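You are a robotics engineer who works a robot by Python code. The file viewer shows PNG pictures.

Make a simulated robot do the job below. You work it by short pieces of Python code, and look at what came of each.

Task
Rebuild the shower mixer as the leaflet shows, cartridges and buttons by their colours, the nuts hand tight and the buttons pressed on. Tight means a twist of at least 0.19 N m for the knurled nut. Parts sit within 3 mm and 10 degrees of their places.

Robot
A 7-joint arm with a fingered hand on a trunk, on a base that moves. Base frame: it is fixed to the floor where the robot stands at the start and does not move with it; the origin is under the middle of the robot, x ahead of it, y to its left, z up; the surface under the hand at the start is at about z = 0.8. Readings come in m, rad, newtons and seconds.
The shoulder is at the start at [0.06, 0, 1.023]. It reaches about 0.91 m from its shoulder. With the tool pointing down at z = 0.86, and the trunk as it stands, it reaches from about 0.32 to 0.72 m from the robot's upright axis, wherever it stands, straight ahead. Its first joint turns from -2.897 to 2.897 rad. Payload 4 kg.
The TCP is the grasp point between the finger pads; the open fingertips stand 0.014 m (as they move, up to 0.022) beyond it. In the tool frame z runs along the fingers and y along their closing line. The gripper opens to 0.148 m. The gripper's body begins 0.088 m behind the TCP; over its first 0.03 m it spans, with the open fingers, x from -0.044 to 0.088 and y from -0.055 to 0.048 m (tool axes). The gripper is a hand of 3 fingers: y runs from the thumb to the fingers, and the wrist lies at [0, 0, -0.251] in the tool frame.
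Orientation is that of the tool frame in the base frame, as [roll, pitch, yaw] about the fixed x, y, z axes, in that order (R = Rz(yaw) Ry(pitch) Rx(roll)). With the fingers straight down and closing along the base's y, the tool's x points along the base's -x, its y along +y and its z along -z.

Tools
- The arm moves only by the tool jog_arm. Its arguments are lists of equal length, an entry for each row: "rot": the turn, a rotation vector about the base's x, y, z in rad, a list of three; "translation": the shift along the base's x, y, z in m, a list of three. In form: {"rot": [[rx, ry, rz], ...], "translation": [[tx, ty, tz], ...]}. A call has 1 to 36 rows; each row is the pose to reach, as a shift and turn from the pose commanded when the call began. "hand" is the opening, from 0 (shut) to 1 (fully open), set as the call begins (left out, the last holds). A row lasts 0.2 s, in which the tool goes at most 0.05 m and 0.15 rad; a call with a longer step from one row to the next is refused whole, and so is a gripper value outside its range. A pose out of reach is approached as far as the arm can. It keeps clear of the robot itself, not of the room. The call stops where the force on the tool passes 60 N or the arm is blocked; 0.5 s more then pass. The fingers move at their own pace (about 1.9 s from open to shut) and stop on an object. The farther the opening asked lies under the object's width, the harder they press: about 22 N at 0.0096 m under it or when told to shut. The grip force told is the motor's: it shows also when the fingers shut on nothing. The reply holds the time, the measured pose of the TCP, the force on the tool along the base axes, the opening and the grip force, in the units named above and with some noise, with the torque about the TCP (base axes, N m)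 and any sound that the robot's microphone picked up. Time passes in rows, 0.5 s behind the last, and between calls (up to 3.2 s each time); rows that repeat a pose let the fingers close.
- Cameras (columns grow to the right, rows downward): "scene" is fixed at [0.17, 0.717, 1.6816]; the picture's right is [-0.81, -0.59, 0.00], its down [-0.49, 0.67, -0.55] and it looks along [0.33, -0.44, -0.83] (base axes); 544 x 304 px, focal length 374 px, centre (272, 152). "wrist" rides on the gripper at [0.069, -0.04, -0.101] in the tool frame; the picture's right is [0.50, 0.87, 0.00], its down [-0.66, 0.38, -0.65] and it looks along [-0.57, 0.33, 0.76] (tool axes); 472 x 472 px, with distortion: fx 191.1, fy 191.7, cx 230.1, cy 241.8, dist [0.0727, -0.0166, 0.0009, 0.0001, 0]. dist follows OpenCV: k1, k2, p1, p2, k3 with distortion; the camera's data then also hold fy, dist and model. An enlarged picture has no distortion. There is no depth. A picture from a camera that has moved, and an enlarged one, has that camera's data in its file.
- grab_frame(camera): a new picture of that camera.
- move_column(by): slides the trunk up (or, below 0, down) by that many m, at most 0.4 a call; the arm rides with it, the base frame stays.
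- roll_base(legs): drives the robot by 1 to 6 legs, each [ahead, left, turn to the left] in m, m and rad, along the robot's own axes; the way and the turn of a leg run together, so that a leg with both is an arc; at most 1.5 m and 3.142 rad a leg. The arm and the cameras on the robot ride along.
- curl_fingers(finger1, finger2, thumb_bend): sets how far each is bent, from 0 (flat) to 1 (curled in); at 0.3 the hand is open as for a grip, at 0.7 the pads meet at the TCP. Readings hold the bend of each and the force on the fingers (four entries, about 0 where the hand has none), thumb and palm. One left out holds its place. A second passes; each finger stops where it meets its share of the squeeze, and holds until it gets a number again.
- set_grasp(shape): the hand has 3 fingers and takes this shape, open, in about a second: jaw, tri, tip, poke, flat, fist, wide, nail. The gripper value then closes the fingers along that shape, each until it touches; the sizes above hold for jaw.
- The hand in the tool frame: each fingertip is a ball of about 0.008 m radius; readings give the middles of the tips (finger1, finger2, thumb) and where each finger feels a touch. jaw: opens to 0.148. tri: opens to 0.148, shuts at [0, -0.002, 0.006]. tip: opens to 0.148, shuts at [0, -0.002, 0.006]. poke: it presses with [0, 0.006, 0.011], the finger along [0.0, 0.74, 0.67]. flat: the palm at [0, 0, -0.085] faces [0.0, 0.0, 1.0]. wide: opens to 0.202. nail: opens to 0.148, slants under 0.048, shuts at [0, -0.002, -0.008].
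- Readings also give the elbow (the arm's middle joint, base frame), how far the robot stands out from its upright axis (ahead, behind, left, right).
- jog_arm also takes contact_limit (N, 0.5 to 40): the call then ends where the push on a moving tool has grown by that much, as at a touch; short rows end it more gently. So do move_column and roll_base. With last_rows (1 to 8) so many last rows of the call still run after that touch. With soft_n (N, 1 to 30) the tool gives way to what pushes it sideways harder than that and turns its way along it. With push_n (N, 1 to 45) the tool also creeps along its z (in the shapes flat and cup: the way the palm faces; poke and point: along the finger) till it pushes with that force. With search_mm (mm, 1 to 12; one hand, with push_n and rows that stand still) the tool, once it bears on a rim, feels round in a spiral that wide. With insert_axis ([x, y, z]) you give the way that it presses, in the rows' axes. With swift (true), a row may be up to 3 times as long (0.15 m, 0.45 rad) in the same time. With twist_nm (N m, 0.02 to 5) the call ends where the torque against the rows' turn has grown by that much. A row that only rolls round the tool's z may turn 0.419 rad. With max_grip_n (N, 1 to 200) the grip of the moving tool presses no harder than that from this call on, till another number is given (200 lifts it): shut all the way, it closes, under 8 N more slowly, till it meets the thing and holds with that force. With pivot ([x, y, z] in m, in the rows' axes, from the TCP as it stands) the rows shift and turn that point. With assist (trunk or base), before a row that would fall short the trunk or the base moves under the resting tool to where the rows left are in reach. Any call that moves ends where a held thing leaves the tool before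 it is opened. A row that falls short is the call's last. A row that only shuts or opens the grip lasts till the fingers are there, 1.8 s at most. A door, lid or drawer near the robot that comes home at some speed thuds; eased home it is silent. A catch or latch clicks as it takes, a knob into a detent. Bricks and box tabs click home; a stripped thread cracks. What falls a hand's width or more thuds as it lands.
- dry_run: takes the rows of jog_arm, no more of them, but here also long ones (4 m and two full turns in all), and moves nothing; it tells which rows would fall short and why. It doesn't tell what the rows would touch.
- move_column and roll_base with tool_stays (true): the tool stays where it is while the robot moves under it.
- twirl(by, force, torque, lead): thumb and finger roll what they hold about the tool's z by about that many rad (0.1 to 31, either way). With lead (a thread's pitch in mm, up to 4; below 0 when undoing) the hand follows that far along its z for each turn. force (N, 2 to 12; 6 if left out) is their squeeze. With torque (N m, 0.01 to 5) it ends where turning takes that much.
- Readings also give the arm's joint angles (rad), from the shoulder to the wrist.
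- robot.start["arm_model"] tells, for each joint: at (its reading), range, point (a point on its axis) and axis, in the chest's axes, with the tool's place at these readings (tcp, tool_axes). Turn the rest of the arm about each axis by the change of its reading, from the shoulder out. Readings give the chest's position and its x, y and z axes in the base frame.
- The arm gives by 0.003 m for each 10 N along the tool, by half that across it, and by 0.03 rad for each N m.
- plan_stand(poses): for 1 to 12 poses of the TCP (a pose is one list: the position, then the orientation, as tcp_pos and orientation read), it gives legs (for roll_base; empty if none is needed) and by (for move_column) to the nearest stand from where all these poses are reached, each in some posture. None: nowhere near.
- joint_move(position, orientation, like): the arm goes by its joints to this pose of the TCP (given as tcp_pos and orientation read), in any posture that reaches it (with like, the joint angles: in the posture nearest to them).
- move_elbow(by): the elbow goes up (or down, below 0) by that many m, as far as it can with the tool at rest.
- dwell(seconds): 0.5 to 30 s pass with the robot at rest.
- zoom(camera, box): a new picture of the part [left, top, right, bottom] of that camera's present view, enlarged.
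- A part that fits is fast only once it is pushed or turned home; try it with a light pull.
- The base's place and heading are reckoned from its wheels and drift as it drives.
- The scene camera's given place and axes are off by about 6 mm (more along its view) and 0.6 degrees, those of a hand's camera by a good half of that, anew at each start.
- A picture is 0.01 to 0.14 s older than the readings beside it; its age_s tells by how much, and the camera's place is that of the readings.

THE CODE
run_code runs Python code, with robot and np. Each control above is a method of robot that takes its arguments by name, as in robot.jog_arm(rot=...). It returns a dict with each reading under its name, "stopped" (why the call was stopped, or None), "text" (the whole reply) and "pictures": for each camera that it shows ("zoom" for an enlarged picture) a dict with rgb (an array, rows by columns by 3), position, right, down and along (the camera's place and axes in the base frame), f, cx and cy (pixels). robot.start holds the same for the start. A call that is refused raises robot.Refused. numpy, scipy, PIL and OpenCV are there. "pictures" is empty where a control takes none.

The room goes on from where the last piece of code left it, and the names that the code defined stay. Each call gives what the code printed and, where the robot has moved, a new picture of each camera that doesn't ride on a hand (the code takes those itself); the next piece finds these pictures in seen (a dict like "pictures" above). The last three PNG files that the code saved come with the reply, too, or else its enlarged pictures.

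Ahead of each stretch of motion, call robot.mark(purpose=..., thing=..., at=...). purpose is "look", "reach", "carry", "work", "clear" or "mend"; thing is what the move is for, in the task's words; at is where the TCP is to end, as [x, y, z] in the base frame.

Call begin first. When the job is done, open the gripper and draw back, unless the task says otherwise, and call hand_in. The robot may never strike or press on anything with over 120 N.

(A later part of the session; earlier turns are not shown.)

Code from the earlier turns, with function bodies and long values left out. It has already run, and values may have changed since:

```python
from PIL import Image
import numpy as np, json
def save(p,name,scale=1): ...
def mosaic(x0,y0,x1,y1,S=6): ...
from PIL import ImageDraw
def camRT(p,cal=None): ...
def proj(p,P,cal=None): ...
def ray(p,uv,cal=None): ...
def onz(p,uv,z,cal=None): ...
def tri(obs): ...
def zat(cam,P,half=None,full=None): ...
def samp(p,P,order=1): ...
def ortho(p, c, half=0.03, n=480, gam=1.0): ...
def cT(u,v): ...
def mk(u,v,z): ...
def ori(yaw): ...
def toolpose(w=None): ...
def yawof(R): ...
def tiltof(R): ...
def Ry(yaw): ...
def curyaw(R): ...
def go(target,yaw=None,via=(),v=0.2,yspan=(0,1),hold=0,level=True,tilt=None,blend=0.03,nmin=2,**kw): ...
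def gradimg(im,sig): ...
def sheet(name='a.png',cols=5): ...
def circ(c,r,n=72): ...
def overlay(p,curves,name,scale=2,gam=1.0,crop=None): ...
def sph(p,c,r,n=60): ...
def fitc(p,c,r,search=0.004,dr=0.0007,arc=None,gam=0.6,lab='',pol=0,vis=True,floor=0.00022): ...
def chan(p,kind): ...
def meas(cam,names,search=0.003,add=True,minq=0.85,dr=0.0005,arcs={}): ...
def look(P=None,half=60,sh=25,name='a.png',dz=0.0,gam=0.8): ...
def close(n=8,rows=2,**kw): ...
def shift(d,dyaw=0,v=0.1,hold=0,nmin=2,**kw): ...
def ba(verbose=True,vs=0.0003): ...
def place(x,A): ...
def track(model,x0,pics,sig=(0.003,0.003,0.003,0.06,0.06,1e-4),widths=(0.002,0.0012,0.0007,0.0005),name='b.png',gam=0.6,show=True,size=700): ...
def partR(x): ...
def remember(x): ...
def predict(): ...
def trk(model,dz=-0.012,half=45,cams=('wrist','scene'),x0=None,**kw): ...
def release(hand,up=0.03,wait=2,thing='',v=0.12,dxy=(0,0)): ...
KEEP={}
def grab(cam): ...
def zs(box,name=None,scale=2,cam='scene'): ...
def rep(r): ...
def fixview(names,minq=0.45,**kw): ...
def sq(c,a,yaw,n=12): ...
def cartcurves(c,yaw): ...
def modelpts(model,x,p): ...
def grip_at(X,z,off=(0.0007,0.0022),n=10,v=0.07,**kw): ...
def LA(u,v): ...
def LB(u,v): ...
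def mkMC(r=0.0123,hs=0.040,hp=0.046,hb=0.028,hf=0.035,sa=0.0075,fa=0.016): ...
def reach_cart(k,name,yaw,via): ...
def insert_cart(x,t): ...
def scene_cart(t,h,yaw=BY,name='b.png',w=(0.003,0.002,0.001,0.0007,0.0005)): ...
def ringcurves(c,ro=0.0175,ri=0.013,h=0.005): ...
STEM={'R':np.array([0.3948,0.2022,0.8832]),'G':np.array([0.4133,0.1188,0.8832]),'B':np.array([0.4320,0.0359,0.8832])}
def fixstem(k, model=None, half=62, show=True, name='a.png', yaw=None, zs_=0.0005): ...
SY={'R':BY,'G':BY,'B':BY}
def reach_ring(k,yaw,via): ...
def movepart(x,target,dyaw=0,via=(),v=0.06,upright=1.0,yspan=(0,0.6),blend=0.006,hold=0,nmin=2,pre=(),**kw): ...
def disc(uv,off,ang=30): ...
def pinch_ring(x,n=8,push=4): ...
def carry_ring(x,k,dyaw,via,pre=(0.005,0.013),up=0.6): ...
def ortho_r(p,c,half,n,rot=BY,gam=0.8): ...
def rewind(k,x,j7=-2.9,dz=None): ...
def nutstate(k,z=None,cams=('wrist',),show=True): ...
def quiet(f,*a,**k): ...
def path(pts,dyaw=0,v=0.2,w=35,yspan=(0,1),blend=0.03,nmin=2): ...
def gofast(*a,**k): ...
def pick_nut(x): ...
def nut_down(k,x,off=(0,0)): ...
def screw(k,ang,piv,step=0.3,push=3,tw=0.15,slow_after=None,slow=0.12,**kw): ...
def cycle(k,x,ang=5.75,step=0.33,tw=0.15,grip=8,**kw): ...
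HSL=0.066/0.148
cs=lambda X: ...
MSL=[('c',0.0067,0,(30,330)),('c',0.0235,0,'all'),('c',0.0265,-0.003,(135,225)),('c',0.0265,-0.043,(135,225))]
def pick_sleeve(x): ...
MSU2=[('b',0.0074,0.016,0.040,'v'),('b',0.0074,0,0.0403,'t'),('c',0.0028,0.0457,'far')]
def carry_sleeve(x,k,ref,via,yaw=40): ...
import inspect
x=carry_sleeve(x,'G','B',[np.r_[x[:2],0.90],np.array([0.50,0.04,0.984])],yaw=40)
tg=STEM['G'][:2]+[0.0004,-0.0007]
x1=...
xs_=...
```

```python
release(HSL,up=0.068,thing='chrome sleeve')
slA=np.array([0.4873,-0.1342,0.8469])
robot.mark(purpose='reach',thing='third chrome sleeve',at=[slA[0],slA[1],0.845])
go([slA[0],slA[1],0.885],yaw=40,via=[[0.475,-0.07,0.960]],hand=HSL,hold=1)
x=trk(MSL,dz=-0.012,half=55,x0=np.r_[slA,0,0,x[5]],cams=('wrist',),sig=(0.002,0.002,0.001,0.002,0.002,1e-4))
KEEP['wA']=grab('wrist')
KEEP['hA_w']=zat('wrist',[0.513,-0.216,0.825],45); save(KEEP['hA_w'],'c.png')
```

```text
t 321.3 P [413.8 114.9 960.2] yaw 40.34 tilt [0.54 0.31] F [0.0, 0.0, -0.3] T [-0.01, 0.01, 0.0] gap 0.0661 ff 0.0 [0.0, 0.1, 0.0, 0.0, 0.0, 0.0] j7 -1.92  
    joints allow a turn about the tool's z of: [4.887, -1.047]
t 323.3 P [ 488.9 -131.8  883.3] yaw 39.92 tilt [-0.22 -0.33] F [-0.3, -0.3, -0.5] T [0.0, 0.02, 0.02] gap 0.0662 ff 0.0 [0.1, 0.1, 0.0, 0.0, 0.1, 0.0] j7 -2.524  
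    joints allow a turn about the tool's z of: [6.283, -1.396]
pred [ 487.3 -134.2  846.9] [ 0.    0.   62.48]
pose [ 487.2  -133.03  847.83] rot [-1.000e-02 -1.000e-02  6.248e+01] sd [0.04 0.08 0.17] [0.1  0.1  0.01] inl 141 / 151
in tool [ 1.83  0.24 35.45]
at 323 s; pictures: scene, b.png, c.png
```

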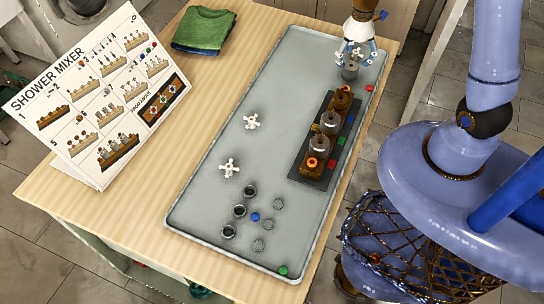

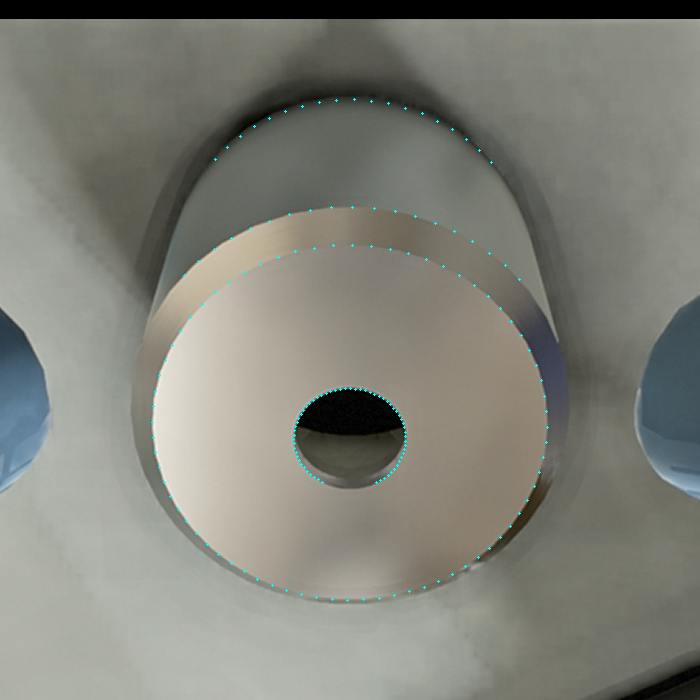

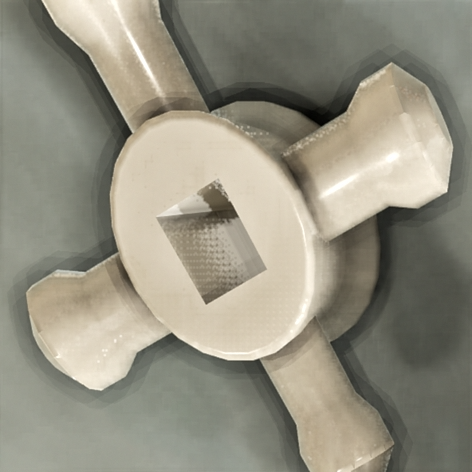

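```python
KEEP['hA_w1']=zat('wrist',[0.513,-0.216,0.825],70); 
KEEP['bR_w1']=zat('wrist',[0.403,-0.117,0.81],40)
a=Image.fromarray(KEEP['hA_w1']['rgb']).resize((800,800),Image.BICUBIC); b=Image.fromarray(KEEP['bR_w1']['rgb']).resize((800,800),Image.BICUBIC)
im=Image.new('RGB',(1600,800)); im.paste(a,(0,0)); im.paste(b,(800,0)); im.save('a.png')
save(KEEP['wA'],'b.png')
```

```text
at 323 s; pictures: a.png, b.png
```

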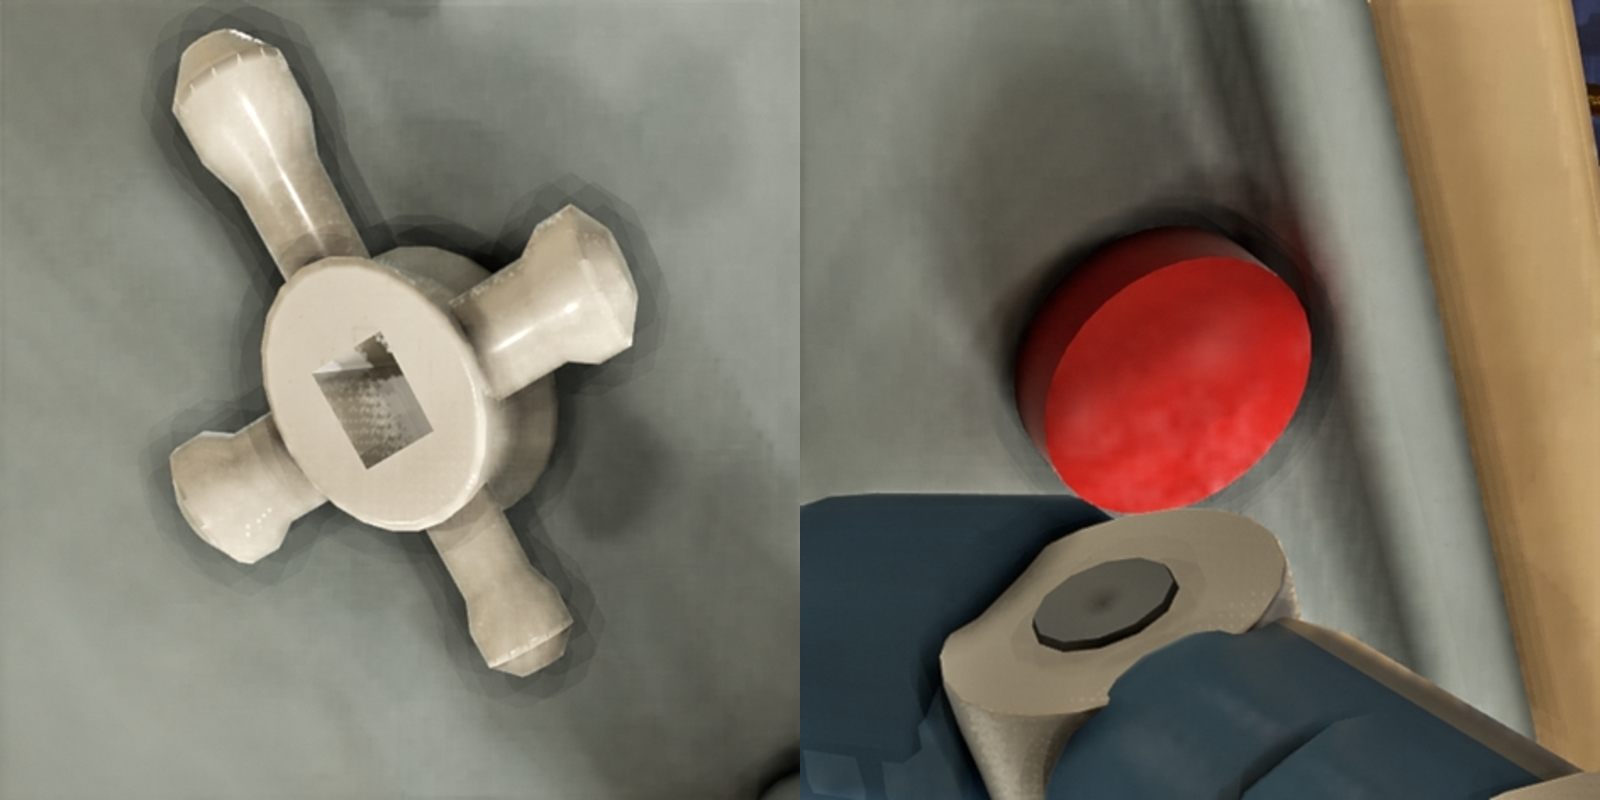

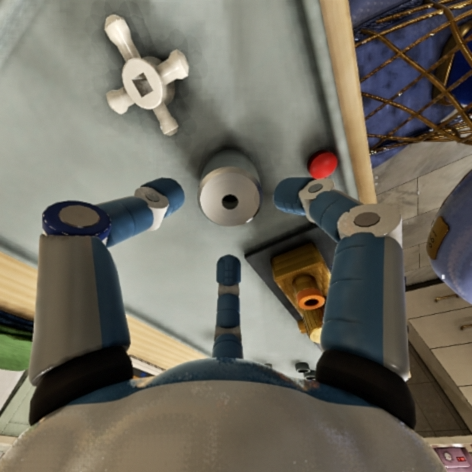

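```python
x=pick_sleeve(x)
KEEP['hA_w2']=zat('wrist',[0.513,-0.216,0.825],80); 
KEEP['bR_w2']=zat('wrist',[0.403,-0.117,0.81],40)
a=Image.fromarray(KEEP['hA_w2']['rgb']).resize((800,800),Image.BICUBIC); b=Image.fromarray(KEEP['bR_w2']['rgb']).resize((800,800),Image.BICUBIC)
im=Image.new('RGB',(1600,800)); im.paste(a,(0,0)); im.paste(b,(800,0)); im.save('a.png')
```

```text
t 324.3 P [ 487.  -132.5  847.1] yaw 40.03 tilt [-0.09  0.31] F [0.4, -0.5, 0.4] T [0.02, 0.03, 0.0] gap 0.0662 ff 0.0 [0.0, 0.0, 0.0, 0.1, 0.0, 0.0] j7 -2.524  
    joints allow a turn about the tool's z of: [6.283, -1.396]
t 325.7 P [ 486.8 -132.3  847.3] yaw 40.02 tilt [-0.03  0.28] F [0.7, -0.2, -0.1] T [0.0, 0.02, 0.02] gap 0.0492 ff 8.1 [6.6, 6.8, 0.0, 0.1, 7.1, 0.1] j7 -2.524  
    mean force: [-0.23, -0.23, 0.11]
    touch: [[0.0239, 0.0127, 0.0065], [-0.0214, 0.0116, 0.0052], [0.0, -0.0267, 0.0064]]
    joints allow a turn about the tool's z of: [6.283, -1.396]
[[0.0287, 0.0159, 0.0063], [-0.0269, 0.0158, 0.0058], [0.0001, -0.032, 0.0058]]
pred [ 487.2  -133.03  847.83] [-1.000e-02 -1.000e-02  6.248e+01]
pose [ 485.98 -134.    848.47] rot [ 0.48  0.08 62.48] sd [0.04 0.07 0.13] [0.12 0.2  0.01] inl 158 / 167
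in tool [ 1.7  -0.76 -1.13]
at 326 s; pictures: scene, a.png
```

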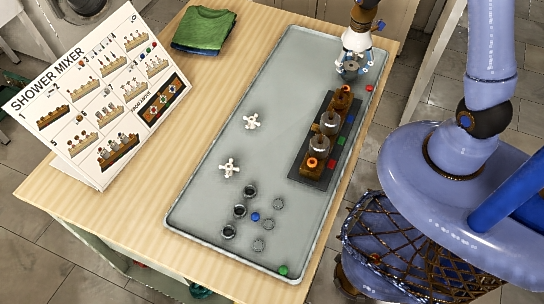

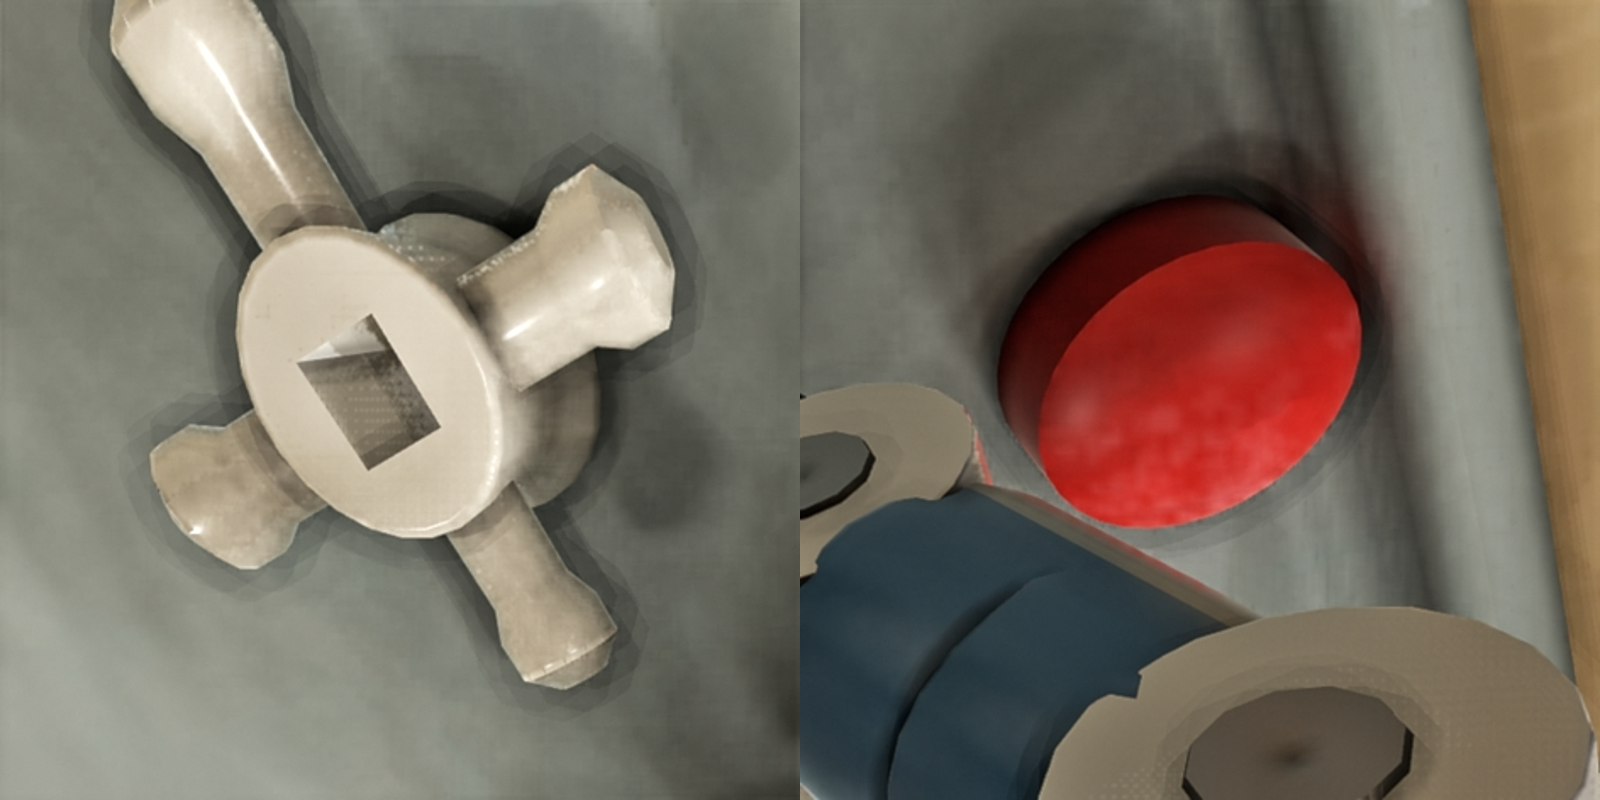

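```python
x=carry_sleeve(x,'B','G',[np.r_[x[:2],0.89],np.array([0.460,-0.06,0.984])],yaw=40)
print(x,(x[:2]-STEM['B'][:2])*1000)
```

```text
t 327.9 P [434.2  36.  933.3] yaw 39.98 tilt [-0.04 -0.01] F [-0.5, 0.2, -0.4] T [0.01, 0.0, 0.02] gap 0.0491 ff 8.2 [6.3, 6.6, 0.0, 0.0, 7.0, 0.1] j7 -2.133  
    touch: [[0.0227, 0.0129, 0.0064], [-0.0217, 0.012, 0.0046], [-0.0006, -0.0268, 0.0063]]
    joints allow a turn about the tool's z of: [5.061, -0.873]
pose [413.07 116.65 882.41] rot [1.000e-02 0.000e+00 1.232e+01] sd [0.09 0.88 0.6 ] [0.17 0.15 0.73] inl 68 / 81
VOFF [0.23 2.15 0.79]
pred [433.65  36.43 935.19] [ 0.19  0.09 62.44]
pose [433.3   35.81 936.65] rot [5.000e-02 1.470e+00 6.244e+01] sd [0.04 0.04 0.06] [0.18 0.24 0.01] inl 212 / 275
in tool [ 2.37 -1.01 -2.59]
[ 1.30493476 -0.08712644 53.45233555]
[4.33304935e-01 3.58128736e-02 9.36652336e-01 8.92344270e-04
 2.55693683e-02 1.08975878e+00] [ 1.30493476 -0.08712644]
at 328 s; pictures: scene, c.png, b.png, a.png
```

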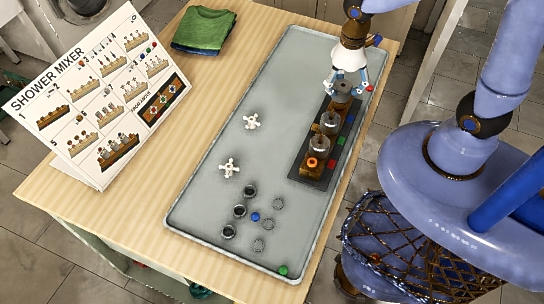

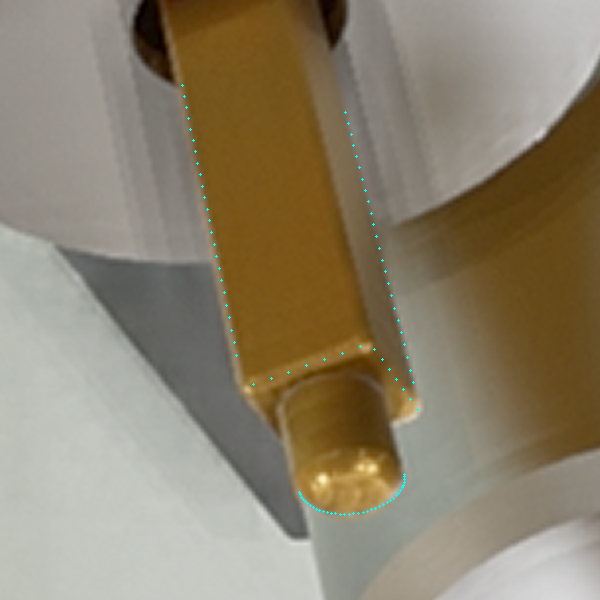

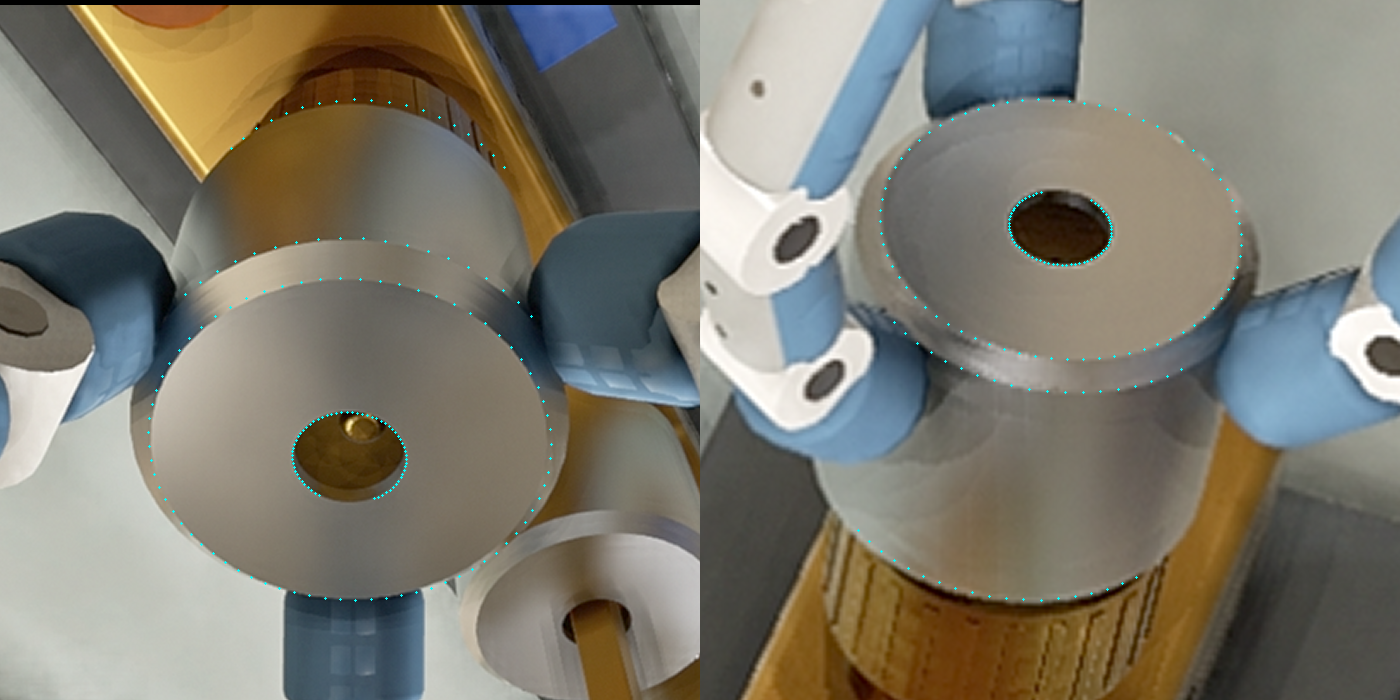

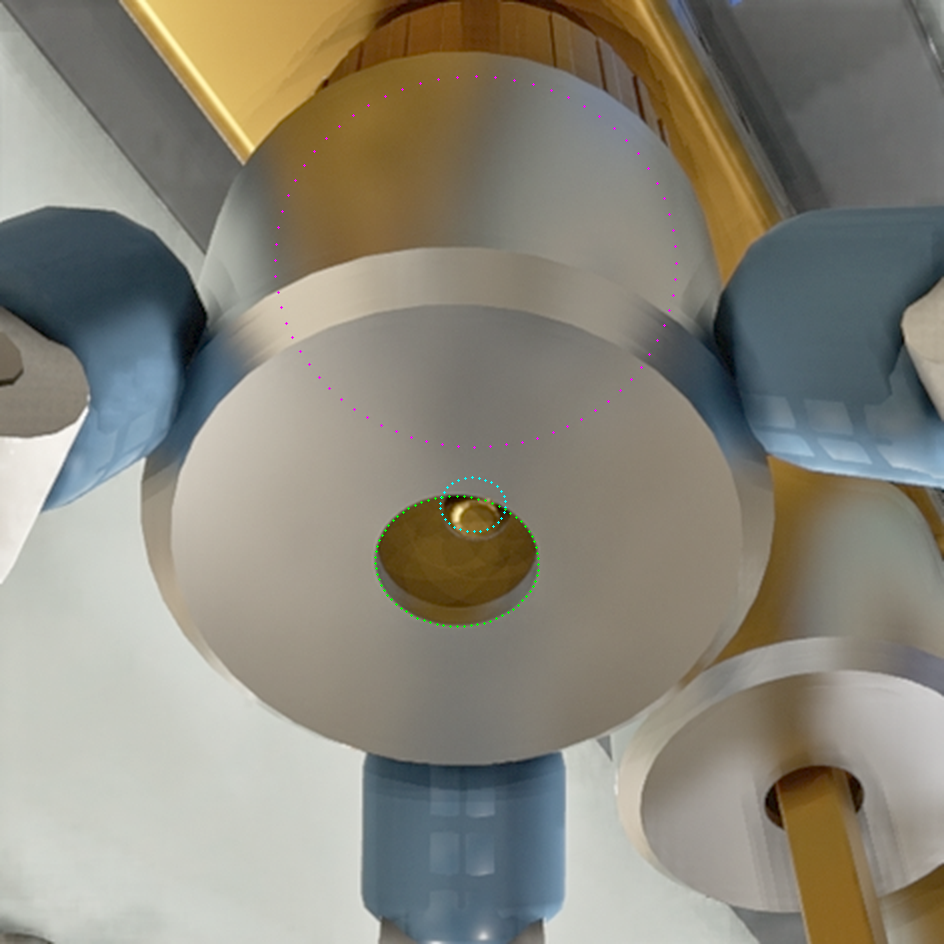

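```python
tg=STEM['B'][:2]+[0.0001,0.0002]
r=movepart(x, np.r_[tg,0.888], via=[np.r_[tg,0.934]], v=0.025, contact_limit=3, upright=0, blend=0.001)
x1=trk(MSL,dz=0,half=80,x0=np.r_[tg,0.8925,0,0,x[5]],cams=('wrist',),sig=(0.002,0.002,0.002,0.01,0.01,1e-4),name='a.png')
xs_=trk(MSU2,dz=0.01,half=80,x0=np.r_[x1[:2],STEM['B'][2],0,0,SY['B']],cams=('wrist',),sig=(0.002,0.002,0.0003,0.001,0.001,0.1))
print((x1[:2]-xs_[:2])*1000)
```

```text
t 330.7 P [431.5  37.3 892.1] yaw 39.93 tilt [0.06 0.06] F [0.2, 0.2, 2.3] T [-0.04, 0.01, 0.02] gap 0.0469 ff 8.2 [6.2, 5.9, 0.0, 0.1, 7.6, 0.0] j7 -2.087 STOP: stopped in row 10: the force on the tool changed by as much as was asked; the commanded pose now lies on the row's line, as far along as the tool got
    touch: [[0.0228, 0.0113, 0.0048], [-0.022, 0.011, 0.0046], [-0.0003, -0.0265, 0.0061]]
    joints allow a turn about the tool's z of: [5.236, -1.92]
    stopped in row 10: the force on the tool changed by as much as was asked; the commanded pose now lies on the row's line, as far along as the tool got
pred [432.1  36.1 892.5] [ 0.    0.   62.44]
pose [431.14  35.74 893.59] rot [-0.26  0.17 62.44] sd [0.05 0.09 0.15] [0.16 0.18 0.01] inl 137 / 144
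in tool [ 1.23 -0.95 -1.49]
pred [431.14  35.74 883.2 ] [ 0.    0.   12.63]
pose [431.5   35.94 883.09] rot [0.   0.01 7.69] sd [0.13 0.31 0.27] [0.06 0.06 1.6 ] inl 64 / 79
in tool [ 0.83 -1.03  9.01]
[-0.36363867 -0.20450175]
at 331 s; pictures: scene, a.png, b.png
```

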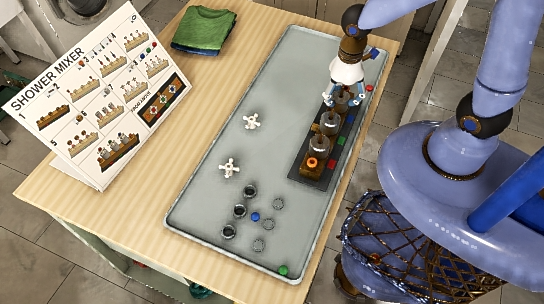

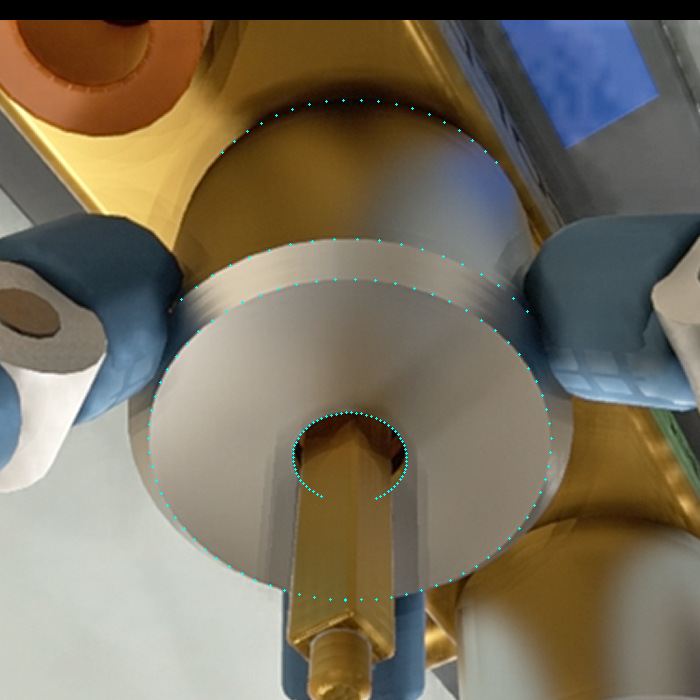

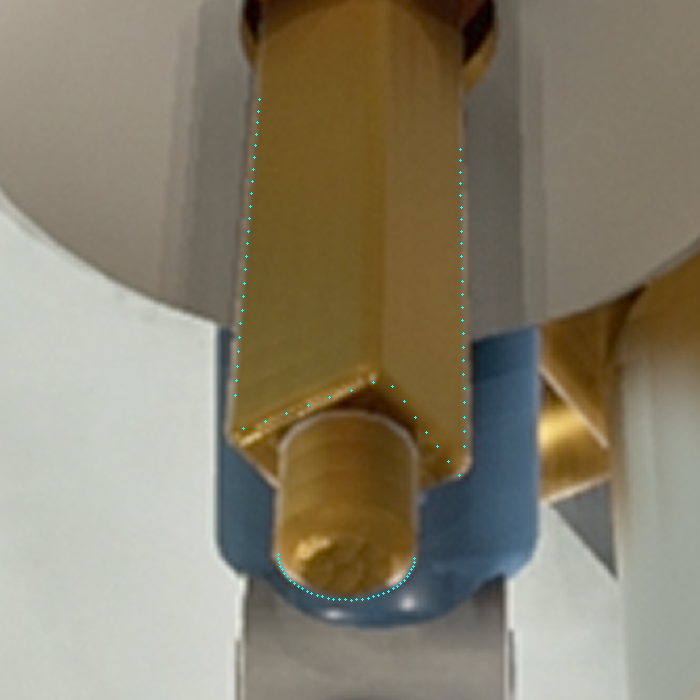

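```python
KEEP['hA_s']=zat('scene',[0.513,-0.216,0.825],14)
KEEP['hB_s']=zat('scene',[0.612,0.216,0.825],18)
KEEP['hC_s']=zat('scene',[0.563,0.376,0.825],18)
ims=[Image.fromarray(KEEP[k]['rgb']) for k in ['hA_s','hB_s','hC_s']]
print([i.size for i in ims])
im=Image.new('RGB',(1800,600))
for i,a in enumerate(ims): im.paste(a.resize((600,600),Image.BICUBIC),(600*i,0))
im.save('a.png')
print(KEEP.keys())
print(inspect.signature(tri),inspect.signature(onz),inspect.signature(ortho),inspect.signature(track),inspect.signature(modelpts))
```

```text
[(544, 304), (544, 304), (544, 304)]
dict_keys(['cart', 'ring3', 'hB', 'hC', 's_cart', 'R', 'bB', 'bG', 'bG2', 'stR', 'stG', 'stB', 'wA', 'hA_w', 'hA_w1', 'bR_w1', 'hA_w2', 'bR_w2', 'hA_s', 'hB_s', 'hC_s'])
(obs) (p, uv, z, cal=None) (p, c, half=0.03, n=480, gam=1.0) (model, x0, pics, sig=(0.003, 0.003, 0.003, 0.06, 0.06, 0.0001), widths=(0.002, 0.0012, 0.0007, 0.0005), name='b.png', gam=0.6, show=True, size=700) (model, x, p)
at 331 s; pictures: a.png
```

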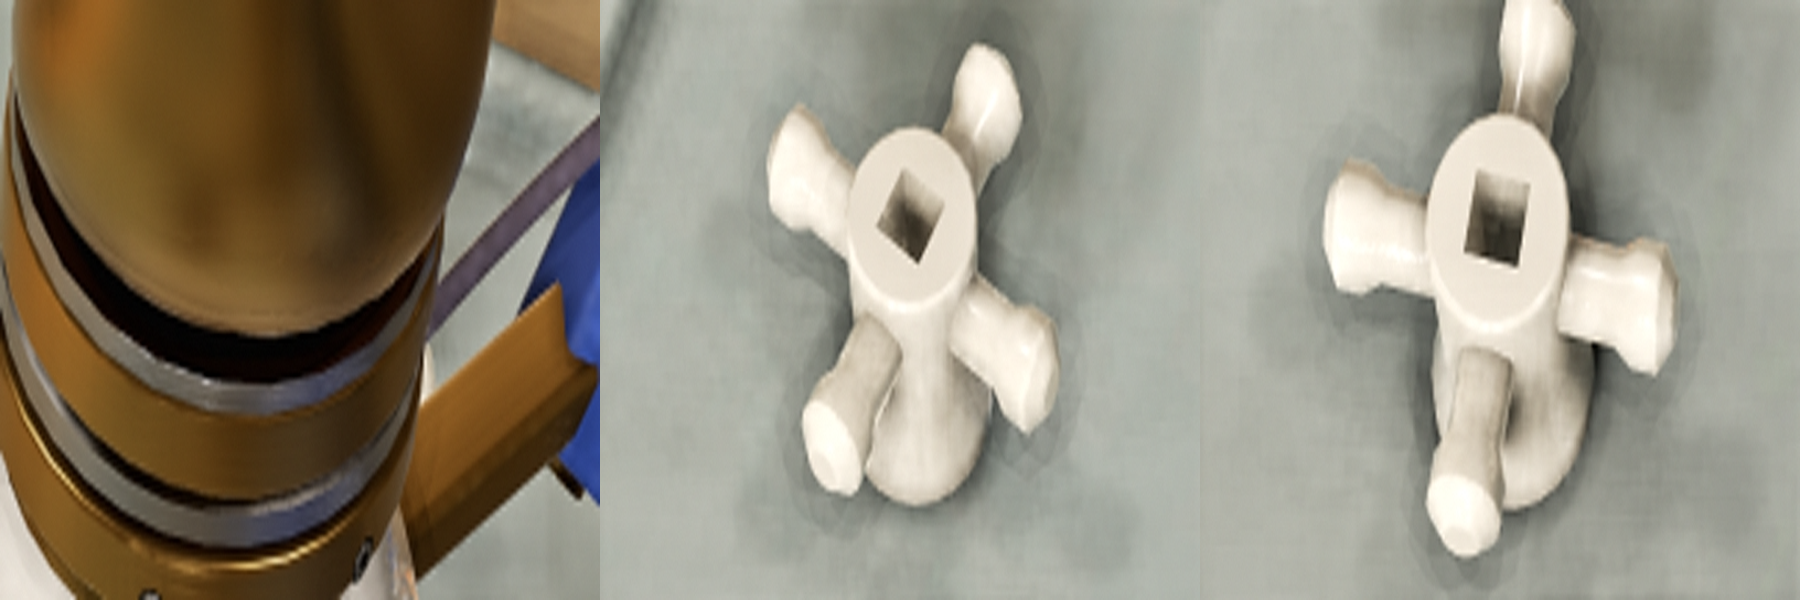

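```python
def show(keys,name='a.png',h=760):
    ims=[]
    for k in keys:
        p=KEEP[k] if isinstance(k,str) else k
        a=Image.fromarray(p['rgb']); s=h/a.size[1]
        ims.append(a.resize((int(a.size[0]*s),h),Image.BICUBIC)); print(k if isinstance(k,str) else '',s,ims[-1].size)
    im=Image.new('RGB',(sum(i.size[0] for i in ims),h)); o=0
    for a in ims: im.paste(a,(o,0)); o+=a.size[0]
    im.save(name)
show(['hB_s'],'a.png',912); show(['hC_s'],'b.png',912); show(['hB','hC'],'c.png',944)
for k in ['hB','hC','hB_s','hC_s','hA_w1','hA_w2']: print(k,KEEP[k]['position'],KEEP[k]['f'])
```

```text
hB_s 3.0 (1632, 912)
hC_s 3.0 (1632, 912)
hB 2.0 (944, 944)
hC 2.0 (944, 944)
hB [0.5809 0.2322 0.963 ] 674.6
hC [0.5809 0.2322 0.963 ] 1136.5
hB_s [0.17   0.717  1.6816] 5648.8
hC_s [0.17   0.717  1.6816] 5648.8
hA_w1 [ 0.4618 -0.2064  0.9848] 672.7
hA_w2 [ 0.4595 -0.208   0.948 ] 594.4
at 331 s; pictures: a.png, b.png, c.png
```

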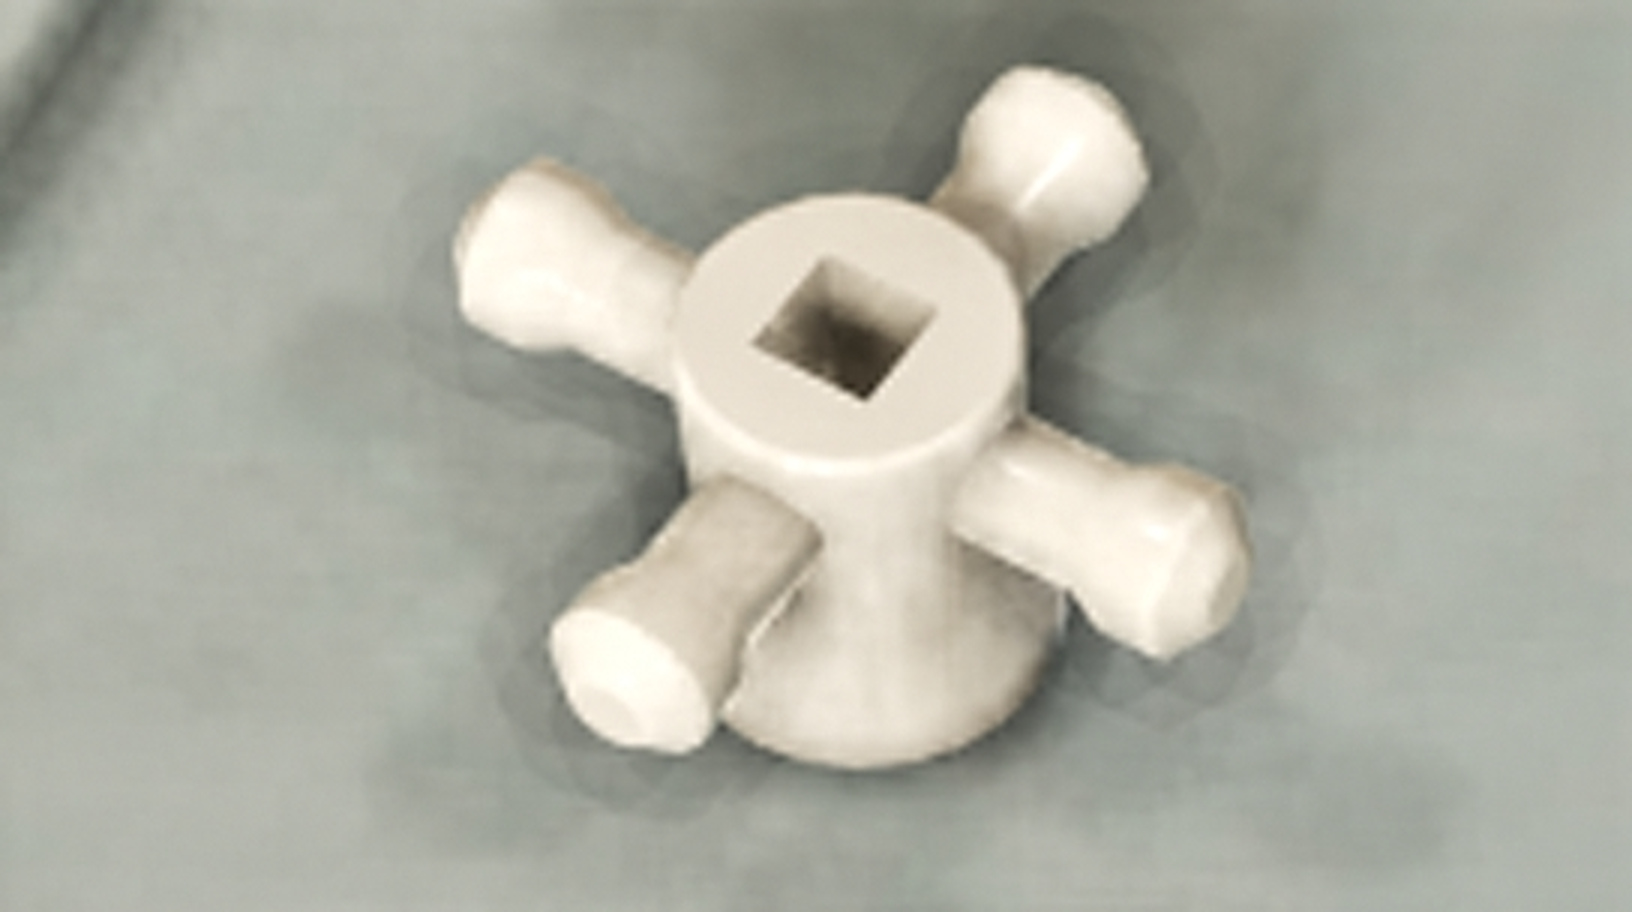

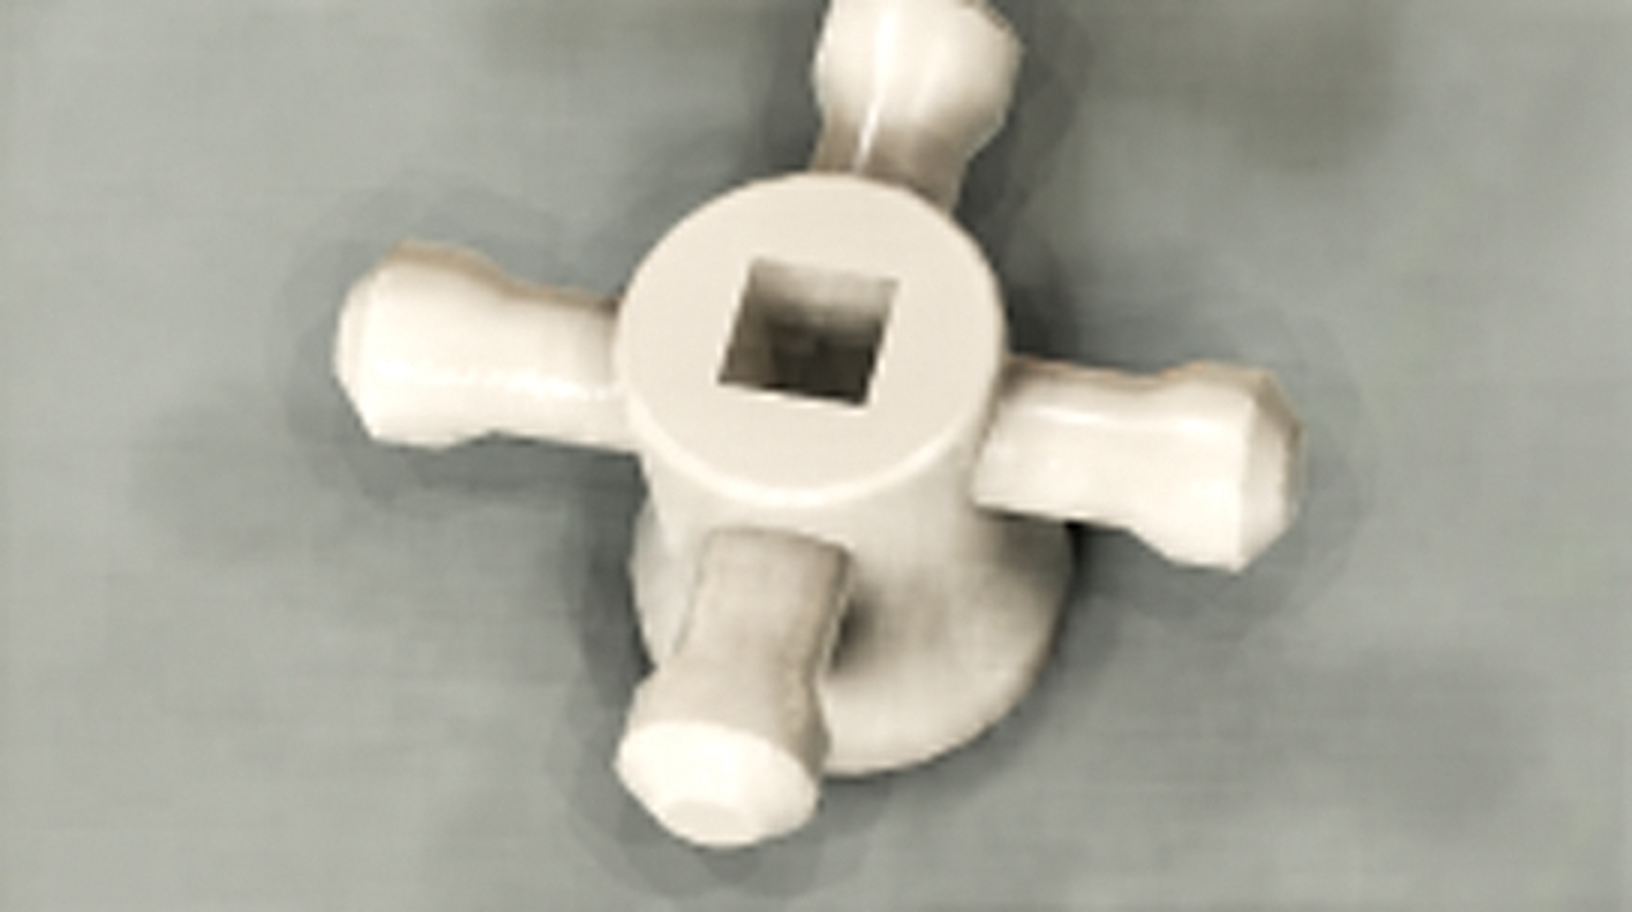

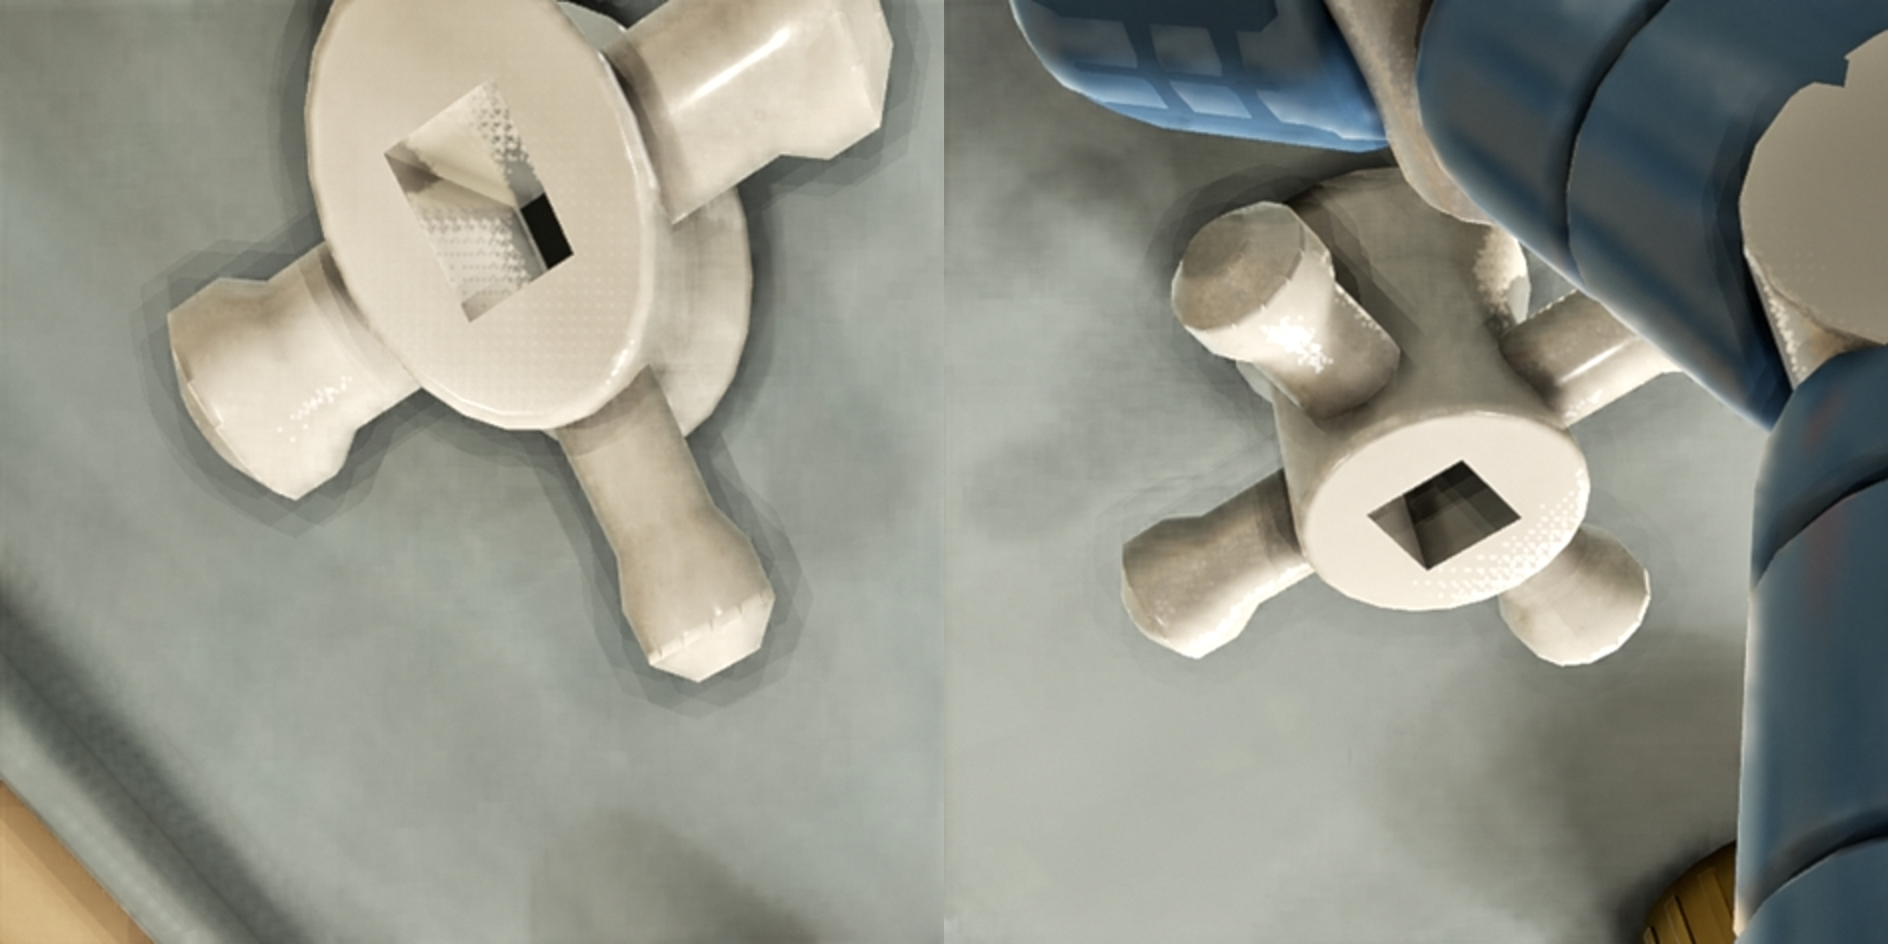

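```python
def U(u,v,s): return np.array([(u+0.5)/s-0.5,(v+0.5)/s-0.5])
sB=[U(*q,3) for q in [(824,255),(939,308),(866,402),(751,343)]]
wB=[U(*q,2) for q in [(495,80),(385,153),(470,322),(574,254)]]
sC=[U(*q,3) for q in [(753,257),(899,281),(865,407),(718,382)]]
wC=[U(q[0]-944,q[1],2) for q in [(1462,460),(1521,517),(1427,570),(1367,515)]]
HP={}
for nm,s_,w_ in [('hB',sB,wB),('hC',sC,wC)]:
    A=np.array([onz(KEEP[nm+'_s'],q,0.835) for q in s_]); B=np.array([onz(KEEP[nm],q,0.835) for q in w_])
    A0=A-A.mean(0); B0=B-B.mean(0)
    Xs=[]
    for i in range(4):
        j=np.argmin(np.linalg.norm(B0-A0[i],axis=1))
        t_=tri([(KEEP[nm+'_s'],s_[i]),(KEEP[nm],w_[j])])
        print(nm,t_)
        Xs.append(t_[0] if isinstance(t_,tuple) else t_)
    Xs=np.array(Xs); HP[nm]=Xs
    d=np.roll(Xs,-1,0)-Xs
    print(Xs.mean(0)*1000,np.linalg.norm(d[:,:2],axis=1)*1000,np.degrees(np.arctan2(d[:,1],d[:,0]))%90)
s=800/472
w1=[U(*q,s) for q in [(381,331),(313,375),(367,469),(433,429)]]; w2=[U(*q,s) for q in [(372,314),(297,362),(368,470),(440,427)]]
for z in [0.830,0.833,0.836]:
  for k,w_ in [('hA_w1',w1),('hA_w2',w2)]:
    Xs=np.array([onz(KEEP[k],q,z) for q in w_]); d=np.roll(Xs,-1,0)-Xs
    print(k,Xs.mean(0)*1000,np.linalg.norm(d[:,:2],axis=1)*1000,np.degrees(np.arctan2(d[:,1],d[:,0]))%90)
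```

```text
hB (array([0.61921943, 0.20735261, 0.83148167]), [0.2, 0.2])
hB (array([0.61010803, 0.20700355, 0.83257369]), [0.23, 0.23])
hB (array([0.6094353 , 0.21550606, 0.83213941]), [0.17, 0.17])
hB (array([0.61811859, 0.21629872, 0.83240432]), [0.12, 0.12])
[614.22033739 211.54023323 832.14977249] [9.11808663 8.52907982 8.71939889 9.01358711] [2.19393902 4.52393262 5.2158444  7.01513946]
hC (array([0.57044779, 0.37042096, 0.83293053]), [0.13, 0.13])
hC (array([0.56261024, 0.3665998 , 0.83287275]), [0.07, 0.07])
hC (array([0.55873824, 0.37433069, 0.83278653]), [0.07, 0.07])
hC (array([0.56658568, 0.37814454, 0.83290601]), [0.13, 0.13])
[564.5954884  372.37399755 832.87395406] [8.7194308  8.64633866 8.72512153 8.63537402] [25.99134643 26.60389039 25.91972744 26.56695336]
hA_w1 [ 514.31128531 -215.78596224  830.        ] [8.95995245 8.77874585 8.92646719 8.79806198] [3.62803063 2.92616579 3.50707634 2.70948874]
hA_w2 [ 513.51606852 -216.05862355  830.        ] [8.90801134 8.96026607 8.88415473 8.92870247] [2.7300535  2.49546426 2.93445614 2.34118118]
hA_w1 [ 513.27439099 -215.54960826  833.        ] [8.78629648 8.60860191 8.75346022 8.62754367] [3.62803063 2.92616579 3.50707634 2.70948874]
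hA_w2 [ 512.11770397 -215.78240689  833.        ] [8.68156465 8.73249103 8.65831448 8.70172979] [2.7300535  2.49546426 2.93445614 2.34118118]
hA_w1 [ 512.23749666 -215.31325427  836.        ] [8.61264052 8.43845798 8.58045324 8.45702536] [3.62803063 2.92616579 3.50707634 2.70948874]
hA_w2 [ 510.71933941 -215.50619023  836.        ] [8.45511795 8.50471599 8.43247424 8.47475712] [2.7300535  2.49546426 2.93445614 2.34118118]
at 331 s; pictures: none, as the robot has not moved
```

```python
HH={'hA':np.r_[0.5133,-0.2158,0.8328,0,0,np.radians(3.0)],'hB':np.r_[0.6142,0.2115,0.8325,0,0,np.radians(4.7)],'hC':np.r_[0.5646,0.3724,0.8328,0,0,np.radians(26.3)]}
def hcurves(x,za=-0.0085,rh=0.0115,rb=0.013,H=0.0283,ra=0.0043,rk=0.0058,L=0.0285,Lk=0.0255,Ln=0.019):
    c,s=np.cos(x[5]),np.sin(x[5]); R=np.array([[c,-s,0],[s,c,0],[0,0,1]]); t=np.linspace(0,2*np.pi,50)
    out=[np.c_[rh*np.cos(t),rh*np.sin(t),0*t],np.c_[rb*np.cos(t),rb*np.sin(t),0*t-H]]
    for k in range(4):
        a=k*np.pi/2; e=np.array([np.cos(a),np.sin(a),0]); n=np.array([-np.sin(a),np.cos(a),0])
        for l,r_ in [(Ln,ra),(Lk,rk),(L,0.002),(0.011,ra)]:
            out.append(l*e+np.outer(r_*np.cos(t),n)+np.outer(r_*np.sin(t)+za,[0,0,1]))
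    return [o@R.T+x[:3] for o in out]
def drawc(p,curves,s=2,col=(0,255,255)):
    a=Image.fromarray(p['rgb']); a=a.resize((int(a.size[0]*s),int(a.size[1]*s)),Image.BICUBIC); d=ImageDraw.Draw(a)
    for cv in curves:
        for X in cv:
            u,v=proj(p,X)[:2]; u=(u+.5)*s-.5; v=(v+.5)*s-.5; d.ellipse([u-1,v-1,u+1,v+1],fill=col)
    return a
def side(ims,name):
    im=Image.new('RGB',(sum(i.size[0] for i in ims),max(i.size[1] for i in ims))); o=0
    for a in ims: im.paste(a,(o,0)); o+=a.size[0]
    im.save(name)
cv=hcurves(HH['hC'])
side([drawc(KEEP['hC_s'],cv,2.5,(255,0,0))],'a.png'); side([drawc(KEEP['hC'],cv,2,(255,0,0)),drawc(KEEP['hA_w1'],hcurves(HH['hA']),2,(255,0,0))],'b.png')
```

```text
at 331 s; pictures: a.png, b.png
```

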